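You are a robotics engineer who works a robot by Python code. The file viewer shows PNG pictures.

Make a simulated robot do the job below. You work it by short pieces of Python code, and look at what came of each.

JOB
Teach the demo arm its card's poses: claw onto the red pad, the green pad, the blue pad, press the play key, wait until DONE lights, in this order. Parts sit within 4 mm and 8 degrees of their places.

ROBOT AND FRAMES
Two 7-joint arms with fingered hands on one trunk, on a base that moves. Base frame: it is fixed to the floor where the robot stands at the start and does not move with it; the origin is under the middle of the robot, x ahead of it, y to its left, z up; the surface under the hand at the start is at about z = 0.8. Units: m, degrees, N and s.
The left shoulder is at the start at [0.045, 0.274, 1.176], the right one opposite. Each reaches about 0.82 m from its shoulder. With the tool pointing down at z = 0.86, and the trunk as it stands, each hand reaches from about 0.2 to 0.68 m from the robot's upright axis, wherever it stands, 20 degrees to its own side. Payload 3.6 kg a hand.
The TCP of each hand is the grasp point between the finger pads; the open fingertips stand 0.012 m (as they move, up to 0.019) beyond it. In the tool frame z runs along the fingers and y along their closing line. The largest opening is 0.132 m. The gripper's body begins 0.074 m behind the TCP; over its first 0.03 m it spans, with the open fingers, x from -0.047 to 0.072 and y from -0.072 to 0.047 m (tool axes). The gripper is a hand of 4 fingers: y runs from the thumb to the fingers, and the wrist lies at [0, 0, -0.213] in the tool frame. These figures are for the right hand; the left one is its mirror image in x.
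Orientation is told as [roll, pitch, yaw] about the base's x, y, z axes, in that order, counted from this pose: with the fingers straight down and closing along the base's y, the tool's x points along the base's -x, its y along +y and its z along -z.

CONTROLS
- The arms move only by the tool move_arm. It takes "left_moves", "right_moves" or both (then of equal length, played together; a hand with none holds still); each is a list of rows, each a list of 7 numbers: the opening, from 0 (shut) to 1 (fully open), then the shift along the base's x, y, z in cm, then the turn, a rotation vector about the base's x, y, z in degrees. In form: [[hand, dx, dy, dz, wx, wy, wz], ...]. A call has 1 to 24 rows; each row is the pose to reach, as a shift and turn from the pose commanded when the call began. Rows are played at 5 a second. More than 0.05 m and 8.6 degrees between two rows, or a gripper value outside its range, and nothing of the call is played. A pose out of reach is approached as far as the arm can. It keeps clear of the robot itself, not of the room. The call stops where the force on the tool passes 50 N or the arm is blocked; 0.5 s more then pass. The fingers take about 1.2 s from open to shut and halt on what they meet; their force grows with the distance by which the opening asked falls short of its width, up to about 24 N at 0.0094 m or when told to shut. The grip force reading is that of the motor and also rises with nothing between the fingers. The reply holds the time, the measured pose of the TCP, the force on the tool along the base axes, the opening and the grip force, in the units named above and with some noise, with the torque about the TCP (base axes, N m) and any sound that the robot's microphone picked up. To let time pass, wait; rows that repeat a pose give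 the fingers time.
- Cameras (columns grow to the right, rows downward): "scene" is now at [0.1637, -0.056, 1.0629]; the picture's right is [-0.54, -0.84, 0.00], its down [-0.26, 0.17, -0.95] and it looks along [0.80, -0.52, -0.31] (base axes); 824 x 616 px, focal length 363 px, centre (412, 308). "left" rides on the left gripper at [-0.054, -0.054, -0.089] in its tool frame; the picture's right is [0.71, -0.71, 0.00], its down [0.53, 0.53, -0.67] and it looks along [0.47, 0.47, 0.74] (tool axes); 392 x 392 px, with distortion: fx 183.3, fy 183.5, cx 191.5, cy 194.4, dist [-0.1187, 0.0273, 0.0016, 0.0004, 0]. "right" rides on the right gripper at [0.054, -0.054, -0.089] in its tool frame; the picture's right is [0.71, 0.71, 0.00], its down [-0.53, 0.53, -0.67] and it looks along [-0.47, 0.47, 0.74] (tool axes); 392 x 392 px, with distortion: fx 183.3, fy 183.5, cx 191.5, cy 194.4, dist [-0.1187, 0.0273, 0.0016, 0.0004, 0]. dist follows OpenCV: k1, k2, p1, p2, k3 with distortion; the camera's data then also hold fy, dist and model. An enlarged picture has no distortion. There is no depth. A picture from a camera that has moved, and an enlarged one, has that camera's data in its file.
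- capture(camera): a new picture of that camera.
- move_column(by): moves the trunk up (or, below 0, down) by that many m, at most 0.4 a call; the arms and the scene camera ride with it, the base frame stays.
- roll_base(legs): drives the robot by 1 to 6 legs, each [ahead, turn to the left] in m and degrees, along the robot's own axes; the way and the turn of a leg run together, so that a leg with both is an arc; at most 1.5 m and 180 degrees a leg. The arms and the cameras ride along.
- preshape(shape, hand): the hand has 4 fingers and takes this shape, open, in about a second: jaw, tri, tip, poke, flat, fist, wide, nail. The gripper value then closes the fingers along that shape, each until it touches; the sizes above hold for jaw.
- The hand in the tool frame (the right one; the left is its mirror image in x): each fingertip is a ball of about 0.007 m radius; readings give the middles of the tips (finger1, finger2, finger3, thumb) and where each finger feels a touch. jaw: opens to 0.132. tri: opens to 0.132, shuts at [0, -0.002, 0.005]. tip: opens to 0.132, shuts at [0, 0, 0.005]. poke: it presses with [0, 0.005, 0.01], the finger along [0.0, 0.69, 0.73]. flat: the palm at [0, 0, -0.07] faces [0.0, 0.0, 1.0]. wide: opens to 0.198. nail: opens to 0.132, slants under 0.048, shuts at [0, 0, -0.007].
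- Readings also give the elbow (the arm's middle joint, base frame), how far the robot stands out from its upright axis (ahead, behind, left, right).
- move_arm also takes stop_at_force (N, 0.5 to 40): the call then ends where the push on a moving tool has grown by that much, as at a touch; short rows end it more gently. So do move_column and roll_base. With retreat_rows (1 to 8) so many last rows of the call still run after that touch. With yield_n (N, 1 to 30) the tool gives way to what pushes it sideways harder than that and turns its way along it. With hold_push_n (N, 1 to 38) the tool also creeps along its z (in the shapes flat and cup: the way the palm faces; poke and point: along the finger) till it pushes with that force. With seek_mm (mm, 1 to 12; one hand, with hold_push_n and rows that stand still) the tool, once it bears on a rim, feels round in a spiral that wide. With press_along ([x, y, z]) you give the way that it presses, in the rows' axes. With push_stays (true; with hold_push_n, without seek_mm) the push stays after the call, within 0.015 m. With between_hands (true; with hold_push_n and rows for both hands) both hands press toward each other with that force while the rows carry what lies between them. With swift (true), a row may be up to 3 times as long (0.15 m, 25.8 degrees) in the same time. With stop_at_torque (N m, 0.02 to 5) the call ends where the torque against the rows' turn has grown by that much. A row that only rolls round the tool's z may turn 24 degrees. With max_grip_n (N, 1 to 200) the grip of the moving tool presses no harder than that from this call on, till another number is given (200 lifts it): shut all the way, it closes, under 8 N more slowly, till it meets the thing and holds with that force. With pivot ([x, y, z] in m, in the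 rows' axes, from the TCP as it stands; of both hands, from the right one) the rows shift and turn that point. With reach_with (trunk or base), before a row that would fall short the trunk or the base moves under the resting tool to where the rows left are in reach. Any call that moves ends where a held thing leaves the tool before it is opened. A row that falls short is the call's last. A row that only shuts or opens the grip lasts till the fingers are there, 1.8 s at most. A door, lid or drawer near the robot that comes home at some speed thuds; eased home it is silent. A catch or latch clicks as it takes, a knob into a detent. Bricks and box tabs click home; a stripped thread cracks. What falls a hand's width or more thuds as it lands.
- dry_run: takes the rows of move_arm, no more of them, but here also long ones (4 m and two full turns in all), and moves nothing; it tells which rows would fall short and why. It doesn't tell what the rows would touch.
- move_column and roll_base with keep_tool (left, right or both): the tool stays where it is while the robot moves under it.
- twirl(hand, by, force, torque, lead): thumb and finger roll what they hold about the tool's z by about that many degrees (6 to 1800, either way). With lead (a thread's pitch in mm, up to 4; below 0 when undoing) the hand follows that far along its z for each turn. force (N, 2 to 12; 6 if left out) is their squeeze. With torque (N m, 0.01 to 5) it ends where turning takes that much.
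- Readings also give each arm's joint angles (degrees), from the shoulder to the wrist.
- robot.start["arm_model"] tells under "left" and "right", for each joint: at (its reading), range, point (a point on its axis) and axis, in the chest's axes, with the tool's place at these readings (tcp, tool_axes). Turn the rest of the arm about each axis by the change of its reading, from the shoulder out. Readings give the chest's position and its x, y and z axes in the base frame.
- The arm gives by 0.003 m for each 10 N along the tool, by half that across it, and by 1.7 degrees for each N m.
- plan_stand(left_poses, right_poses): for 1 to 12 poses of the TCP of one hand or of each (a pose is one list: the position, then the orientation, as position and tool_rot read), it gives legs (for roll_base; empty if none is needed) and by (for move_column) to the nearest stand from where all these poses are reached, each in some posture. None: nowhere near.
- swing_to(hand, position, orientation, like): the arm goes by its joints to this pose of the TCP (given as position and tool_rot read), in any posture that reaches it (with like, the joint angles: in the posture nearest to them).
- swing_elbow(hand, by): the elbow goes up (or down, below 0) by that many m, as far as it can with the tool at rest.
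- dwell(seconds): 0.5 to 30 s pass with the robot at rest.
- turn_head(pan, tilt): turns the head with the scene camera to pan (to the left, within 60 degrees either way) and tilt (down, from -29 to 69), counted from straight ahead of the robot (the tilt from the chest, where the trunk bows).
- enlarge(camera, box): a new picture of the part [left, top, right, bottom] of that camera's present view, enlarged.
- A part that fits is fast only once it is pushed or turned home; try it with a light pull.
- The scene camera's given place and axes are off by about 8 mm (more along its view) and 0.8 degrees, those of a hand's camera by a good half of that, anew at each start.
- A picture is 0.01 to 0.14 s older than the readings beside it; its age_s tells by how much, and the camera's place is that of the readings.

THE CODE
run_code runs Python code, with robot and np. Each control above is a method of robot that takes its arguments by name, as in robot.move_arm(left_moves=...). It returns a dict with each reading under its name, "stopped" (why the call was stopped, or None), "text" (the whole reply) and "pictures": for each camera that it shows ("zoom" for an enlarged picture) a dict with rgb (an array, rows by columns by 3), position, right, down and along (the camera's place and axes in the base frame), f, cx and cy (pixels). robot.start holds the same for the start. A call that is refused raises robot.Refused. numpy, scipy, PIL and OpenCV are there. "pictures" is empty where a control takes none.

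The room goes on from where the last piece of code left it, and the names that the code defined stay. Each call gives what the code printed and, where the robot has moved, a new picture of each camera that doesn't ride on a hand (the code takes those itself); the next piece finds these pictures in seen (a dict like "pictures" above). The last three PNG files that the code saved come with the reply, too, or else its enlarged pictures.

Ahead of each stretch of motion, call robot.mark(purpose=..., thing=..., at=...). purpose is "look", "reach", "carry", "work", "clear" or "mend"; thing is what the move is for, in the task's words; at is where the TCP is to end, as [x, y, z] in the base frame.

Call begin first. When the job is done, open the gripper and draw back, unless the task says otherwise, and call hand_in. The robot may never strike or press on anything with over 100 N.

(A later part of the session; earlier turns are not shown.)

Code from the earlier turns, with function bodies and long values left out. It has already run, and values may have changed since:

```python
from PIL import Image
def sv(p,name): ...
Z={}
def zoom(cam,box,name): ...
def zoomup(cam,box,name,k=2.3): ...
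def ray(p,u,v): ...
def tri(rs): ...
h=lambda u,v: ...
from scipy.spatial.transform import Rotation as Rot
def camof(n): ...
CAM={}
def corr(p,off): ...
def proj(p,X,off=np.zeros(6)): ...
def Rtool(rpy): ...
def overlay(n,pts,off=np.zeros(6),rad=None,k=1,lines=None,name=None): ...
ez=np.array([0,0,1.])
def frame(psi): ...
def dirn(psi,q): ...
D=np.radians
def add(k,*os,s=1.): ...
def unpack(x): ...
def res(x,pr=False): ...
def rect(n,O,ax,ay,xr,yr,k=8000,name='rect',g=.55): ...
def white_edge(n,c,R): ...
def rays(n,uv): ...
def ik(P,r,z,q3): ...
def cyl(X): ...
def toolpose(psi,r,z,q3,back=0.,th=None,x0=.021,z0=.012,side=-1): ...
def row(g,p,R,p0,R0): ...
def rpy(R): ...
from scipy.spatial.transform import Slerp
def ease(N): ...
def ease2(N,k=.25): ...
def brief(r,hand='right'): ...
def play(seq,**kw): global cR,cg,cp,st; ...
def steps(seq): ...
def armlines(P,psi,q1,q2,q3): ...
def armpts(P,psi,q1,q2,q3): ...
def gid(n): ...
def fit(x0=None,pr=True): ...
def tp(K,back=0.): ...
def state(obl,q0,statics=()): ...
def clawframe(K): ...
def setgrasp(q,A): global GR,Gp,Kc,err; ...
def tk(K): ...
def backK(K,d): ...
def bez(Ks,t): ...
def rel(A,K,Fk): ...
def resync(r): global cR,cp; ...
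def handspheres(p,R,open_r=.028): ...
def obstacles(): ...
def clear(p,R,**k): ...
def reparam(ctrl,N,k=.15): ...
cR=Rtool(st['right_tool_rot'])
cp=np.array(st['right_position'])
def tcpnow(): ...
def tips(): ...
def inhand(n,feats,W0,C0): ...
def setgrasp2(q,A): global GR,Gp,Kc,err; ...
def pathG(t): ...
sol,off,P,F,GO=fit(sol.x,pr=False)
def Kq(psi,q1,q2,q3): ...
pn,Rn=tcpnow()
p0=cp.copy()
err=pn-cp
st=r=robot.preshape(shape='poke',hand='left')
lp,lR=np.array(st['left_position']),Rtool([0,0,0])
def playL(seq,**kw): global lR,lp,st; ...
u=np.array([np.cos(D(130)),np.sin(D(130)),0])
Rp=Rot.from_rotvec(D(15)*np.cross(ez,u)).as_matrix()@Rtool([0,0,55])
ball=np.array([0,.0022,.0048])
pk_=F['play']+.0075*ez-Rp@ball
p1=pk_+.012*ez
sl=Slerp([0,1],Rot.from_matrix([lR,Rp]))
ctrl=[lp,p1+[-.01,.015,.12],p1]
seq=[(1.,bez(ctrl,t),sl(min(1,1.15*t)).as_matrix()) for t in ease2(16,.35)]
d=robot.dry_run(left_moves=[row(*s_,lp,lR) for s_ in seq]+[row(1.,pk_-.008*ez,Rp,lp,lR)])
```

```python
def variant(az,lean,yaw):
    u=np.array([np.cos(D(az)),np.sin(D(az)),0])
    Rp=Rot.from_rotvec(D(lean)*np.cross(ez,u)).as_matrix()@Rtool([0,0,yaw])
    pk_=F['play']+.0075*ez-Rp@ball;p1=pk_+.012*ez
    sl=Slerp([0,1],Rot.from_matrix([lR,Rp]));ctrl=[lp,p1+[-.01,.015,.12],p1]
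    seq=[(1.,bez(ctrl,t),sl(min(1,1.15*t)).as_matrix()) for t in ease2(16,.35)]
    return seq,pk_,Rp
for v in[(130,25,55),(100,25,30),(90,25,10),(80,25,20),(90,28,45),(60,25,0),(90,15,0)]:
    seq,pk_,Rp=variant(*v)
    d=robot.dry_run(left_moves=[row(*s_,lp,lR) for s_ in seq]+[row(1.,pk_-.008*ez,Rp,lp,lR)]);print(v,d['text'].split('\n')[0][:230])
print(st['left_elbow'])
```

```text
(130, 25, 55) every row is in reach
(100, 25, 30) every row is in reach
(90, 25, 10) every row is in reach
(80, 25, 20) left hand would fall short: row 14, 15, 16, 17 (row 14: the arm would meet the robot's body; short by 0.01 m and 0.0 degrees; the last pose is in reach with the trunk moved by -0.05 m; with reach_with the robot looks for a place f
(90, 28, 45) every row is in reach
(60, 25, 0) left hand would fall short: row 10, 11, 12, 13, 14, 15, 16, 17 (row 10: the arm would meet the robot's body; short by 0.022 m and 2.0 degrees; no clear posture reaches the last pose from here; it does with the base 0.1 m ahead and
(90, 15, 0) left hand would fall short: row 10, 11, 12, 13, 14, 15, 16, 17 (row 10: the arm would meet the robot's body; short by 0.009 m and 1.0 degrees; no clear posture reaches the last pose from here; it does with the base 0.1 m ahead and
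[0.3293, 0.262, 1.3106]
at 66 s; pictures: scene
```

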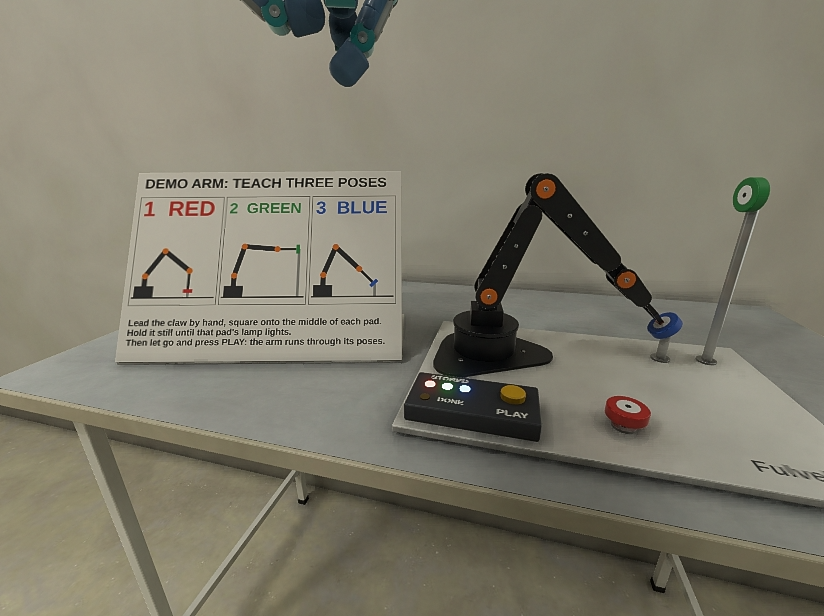

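```python
for v in[(122,25,60),(130,25,55)]:
    seq,pk_,Rp=variant(*v)
    d=robot.dry_run(left_moves=[row(*s_,lp,lR) for s_ in seq]+[row(1.,pk_-.008*ez,Rp,lp,lR)])
    if 'every row is in reach' in d['text']: break
print(v)
robot.mark(purpose="reach",thing="the play key",at=list(map(float,seq[-1][1])))
r=playL(seq)
tl=np.array(r['left_position'])+np.array(r['left_fingertips'])@Rtool(r['left_tool_rot']).T
zoom('scene',[430,320,590,440],'s96');CAM['s96']='s';overlay('s96',[tl[3],F['play']],off['scene'],rad=.007)
print((tl[3]-F['play']).round(4))
lz=robot.enlarge(camera='left',box=[120,110,280,270])['pictures']['zoom'];Z['l96']=lz;overlay('l96',[tl[3],F['play']],rad=.007,k=2)
```

```text
(122, 25, 60)
t 70.5 None pos [0.4937, -0.1675, 0.8647] cmd [ 0.4946 -0.1681  0.8644] rot [-22.4, 11.4, 57.8] F [-0.7, -0.4, 0.1] [[-0.0189, 0.0009, -0.0264], [-0.0001, 0.0197, -0.0268], [0.0188, 0.0002, -0.0272], [0.0007, -0.0008, 0.0071]]
 | left_joint angles: [94.2, 1.2, -94.0, 57.6, -88.9, 46.9, 47.4]
 | left joints allow a turn about the tool's z of: [220.0, -120.0]
s96 (616, 824, 3) {'position': array([ 0.1788, -0.0143,  1.0638]), 'right': array([-1.385e-01, -9.904e-01,  1.000e-04]), 'down': array([-0.3396,  0.0474, -0.9394]), 'along': array([ 0.9303, -0.1301, -0.3429]), 'f': np.float64(1862.9), 'cx': np.float64(-91.1), 'cy': np.float64(-61.6), 'age_s': np.float64(0.074)}
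[ 0.0018 -0.0021  0.019 ]
at 71 s; pictures: scene, s96.png, ov_s96.png, ov_l96.png
```

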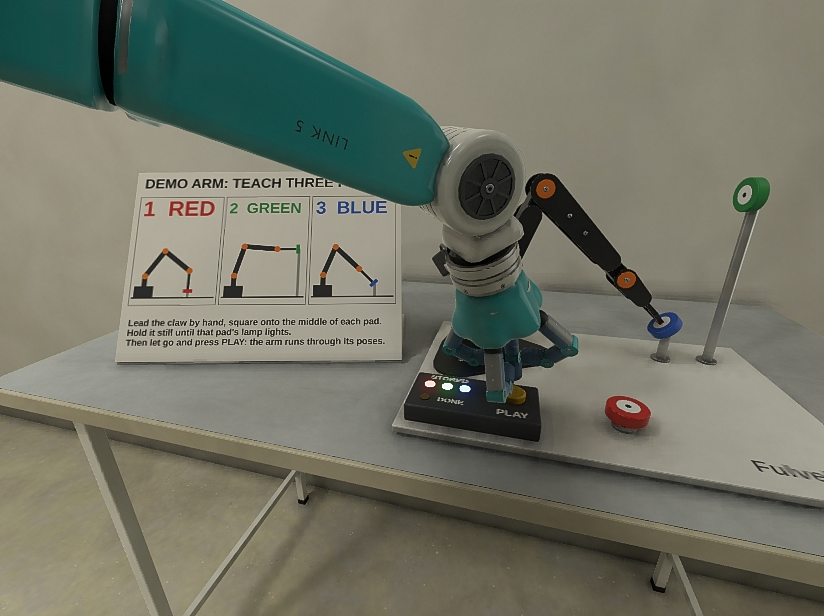

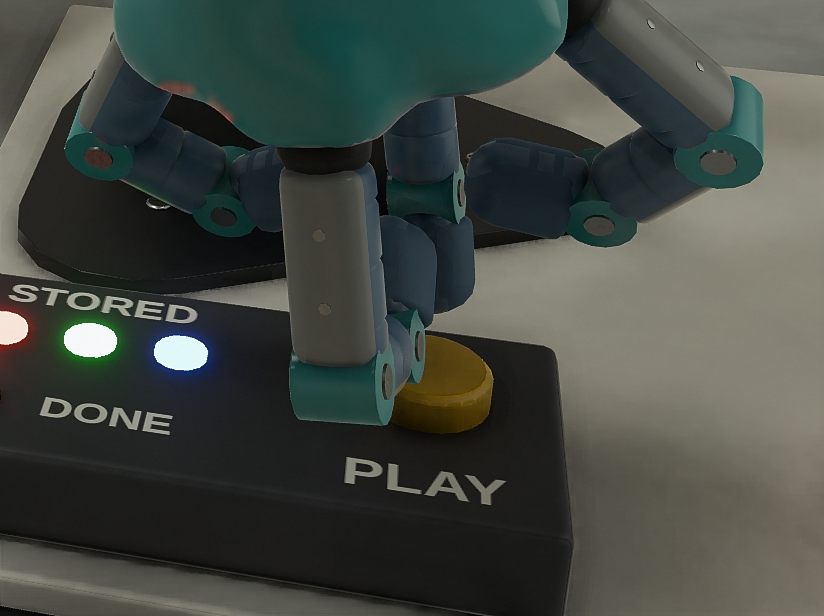

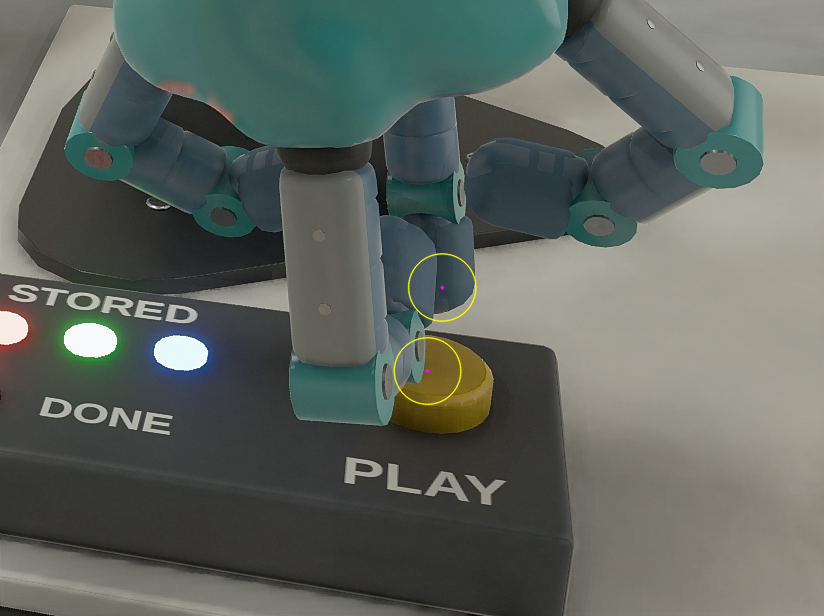

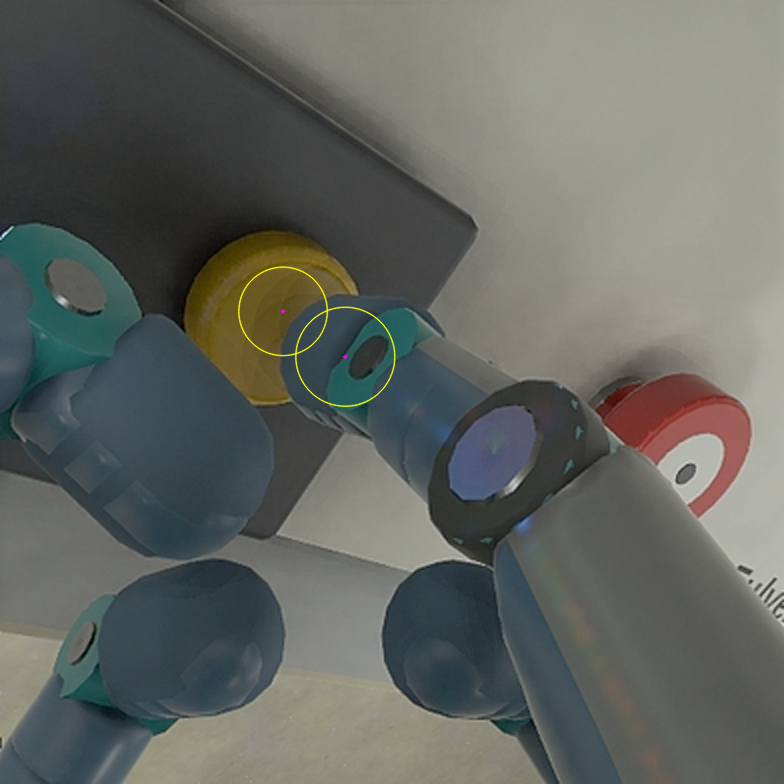

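```python
p0=lp.copy();dxy=np.array([-.0018,.002,0]);zs=[.004,.008,.0105,.0125,.0145,.0165,.0185,.0205,.0225]
seq=[(1.,p0+dxy*min(1,(i+1)/2)-z*ez,lR) for i,z in enumerate(zs)]
pb=seq[-1][1];ctrl=[pb,pb+[0,.005,.08],pb+[-.06,.10,.18]]
seq+=[(1.,bez(ctrl,t),lR) for t in(.08,.22,.40,.58,.75,.88,.96,1.)]
print(max(np.linalg.norm(b[1]-a[1]) for a,b in zip(seq[:-1],seq[1:])))
d=robot.dry_run(left_moves=[row(*s_,lp,lR) for s_ in seq]);print(d['text'])
assert 'every row is in reach' in d['text']
robot.mark(purpose="work",thing="the play key",at=list(map(float,pk_-.003*ez)))
r=playL(seq,stop_at_force=8,retreat_rows=8)
```

```text
0.04094484144553503
every row is in reach
left fingertips at the last pose, as now bent (base frame): [[0.436, -0.04, 1.044], [0.409, -0.047, 1.04], [0.416, -0.072, 1.051], [0.433, -0.068, 1.017]]
t 74.9 None pos [0.432, -0.0661, 1.0321] cmd [ 0.4328 -0.0661  1.0219] rot [-22.4, 11.7, 57.7] F [0.1, 0.1, 1.1] [[-0.0189, 0.0009, -0.0264], [-0.0001, 0.0197, -0.0268], [0.0188, 0.0002, -0.0272], [-0.0002, -0.0001, 0.0048]]
 | left_joint angles: [108.7, 31.8, -86.8, 100.1, -85.5, 55.6, 62.9]
 | left joints allow a turn about the tool's z of: [230.0, -110.0]
 | a touch in row 9; it went on from row 10
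 | heard: click
at 75 s; pictures: scene
```

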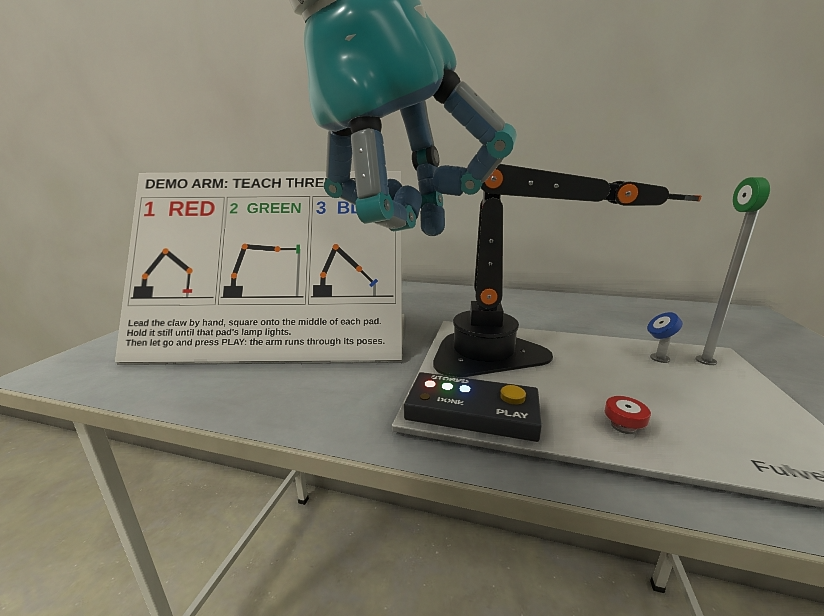

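```python
robot.mark(purpose="work",thing="wait until DONE lights",at=list(map(float,st['left_position'])))
frames=[]
for i in range(20):
    st=r=robot.dwell(seconds=1.5)
    p_=robot.capture(camera='scene')['pictures']['scene'];u_,v_=proj(p_,F['done'],off['scene'])[0]
    c_=np.asarray(p_['rgb'])[int(v_)-1:int(v_)+3,int(u_)-1:int(u_)+3].reshape(-1,3).mean(0)
    frames.append(np.asarray(p_['rgb'])[120:460,390:800]);print(r['clock'],c_.round(0),[l for l in r['text'].split('\n') if 'heard' in l])
    if c_[0]>170: break
while len(frames)%3: frames.append(frames[-1]*0)
Image.fromarray(np.vstack([np.hstack(frames[i:i+3]) for i in range(0,len(frames),3)]).astype(np.uint8)).save('run.png')
zoom('scene',[400,350,540,455],'s99')
```

```text
76.7 [66. 54. 30.] []
78.3 [245. 247. 246.] []
s99 (616, 824, 3) {'position': array([ 0.1788, -0.0143,  1.0638]), 'right': array([-1.385e-01, -9.904e-01,  1.000e-04]), 'down': array([-0.3396,  0.0474, -0.9394]), 'along': array([ 0.9303, -0.1301, -0.3429]), 'f': np.float64(2129.0), 'cx': np.float64(71.7), 'cy': np.float64(-246.4), 'age_s': np.float64(0.073)}
at 78 s; pictures: scene, run.png, s99.png
```

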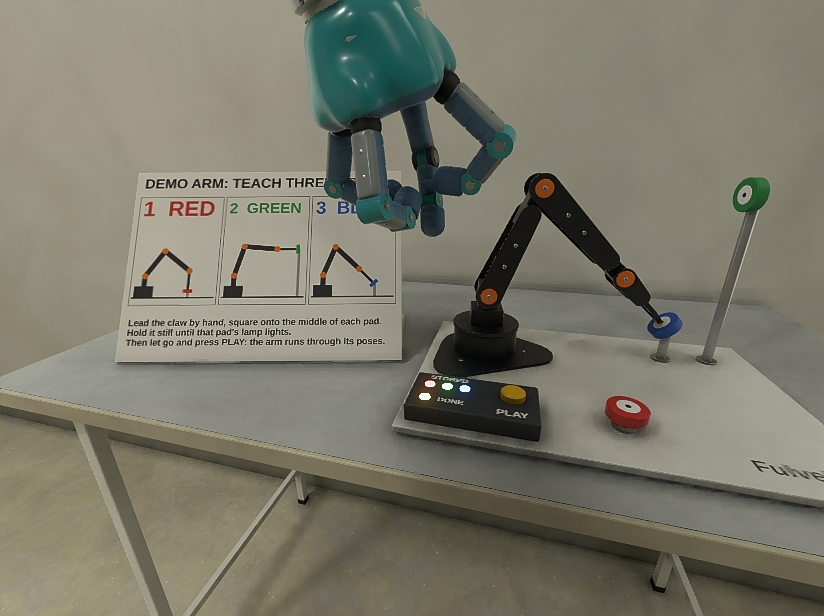

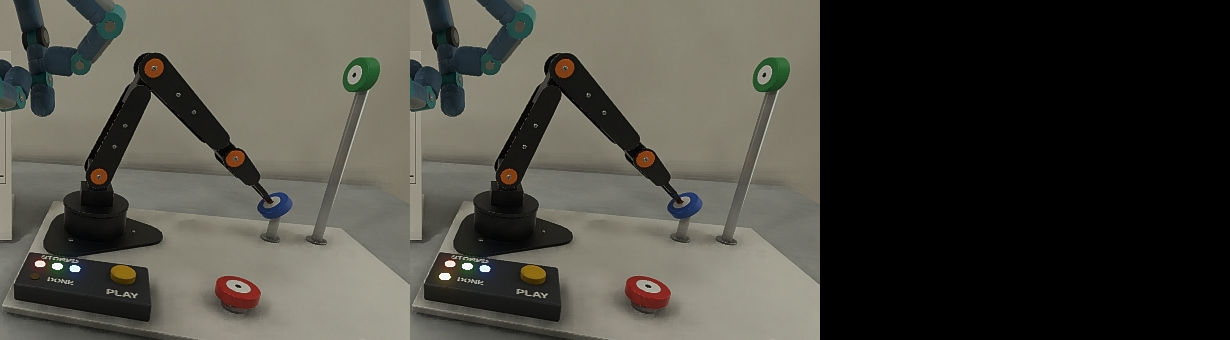

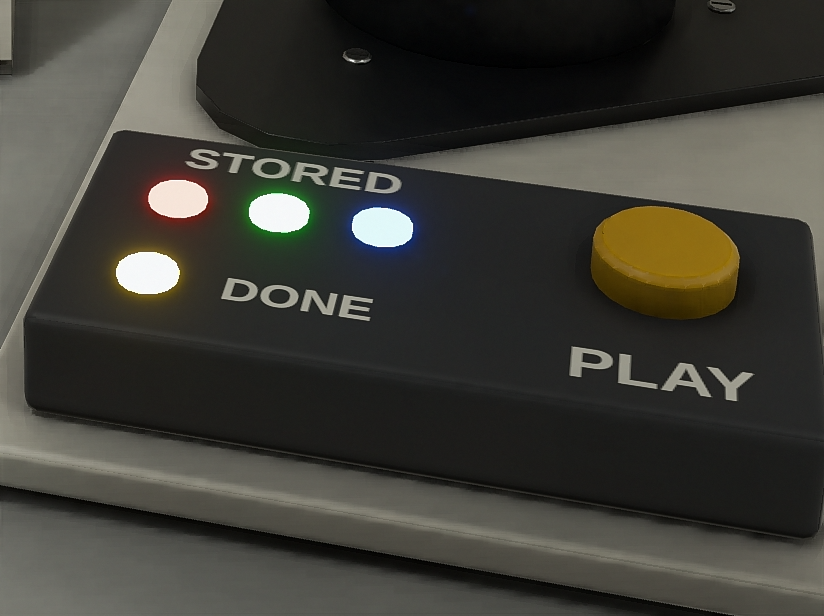

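```python
robot.mark(purpose="clear",thing="the play key",at=list(map(float,st['left_position'])))
st=r=robot.preshape(shape='jaw',hand='left')
print(r['left_position'],r['left_finger_gap'],r['right_position'],r['right_finger_gap'],r['left_wrist_force'],r['right_wrist_force'])
zoom('scene',[385,150,824,480],'s100')
```

```text
[0.4322, -0.0661, 1.0317] 0.1311 [0.361, -0.3799, 1.1405] 0.1319 [-0.6, 0.6, -0.1] [-0.6, 0.0, -0.8]
s100 (616, 824, 3) {'position': array([ 0.1788, -0.0143,  1.0638]), 'right': array([-1.385e-01, -9.904e-01,  1.000e-04]), 'down': array([-0.3396,  0.0474, -0.9394]), 'along': array([ 0.9303, -0.1301, -0.3429]), 'f': np.float64(677.4), 'cx': np.float64(54.9), 'cy': np.float64(294.9), 'age_s': np.float64(0.076)}
at 79 s; pictures: scene, s100.png
```

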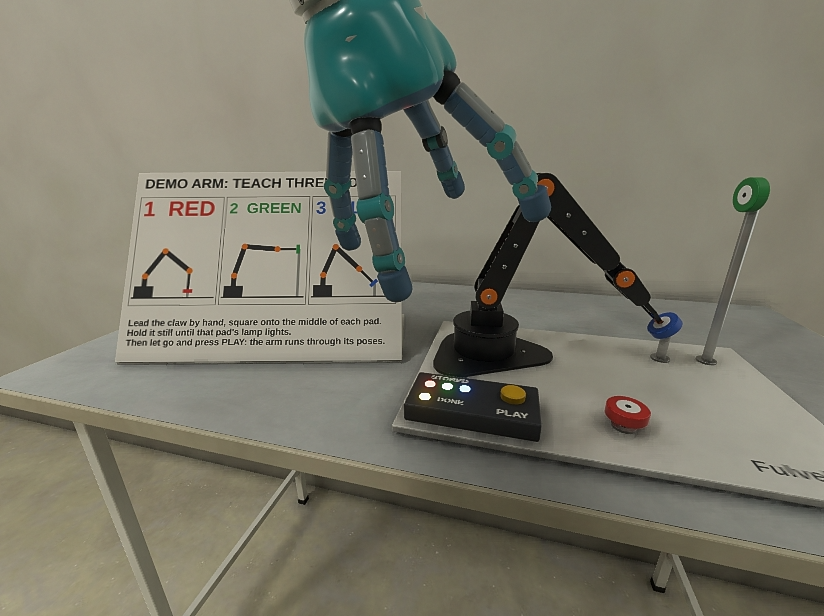

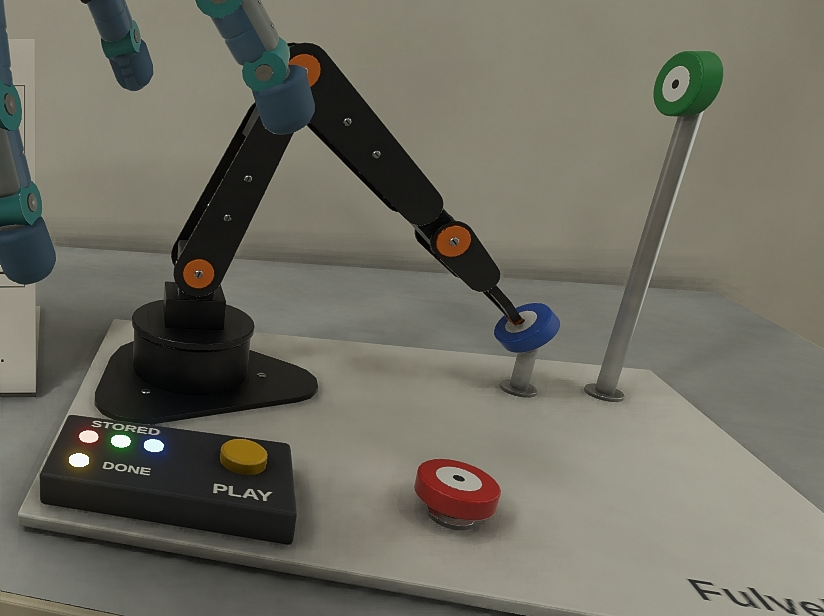

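Request:
hand_in()

```text
Handed in.
```

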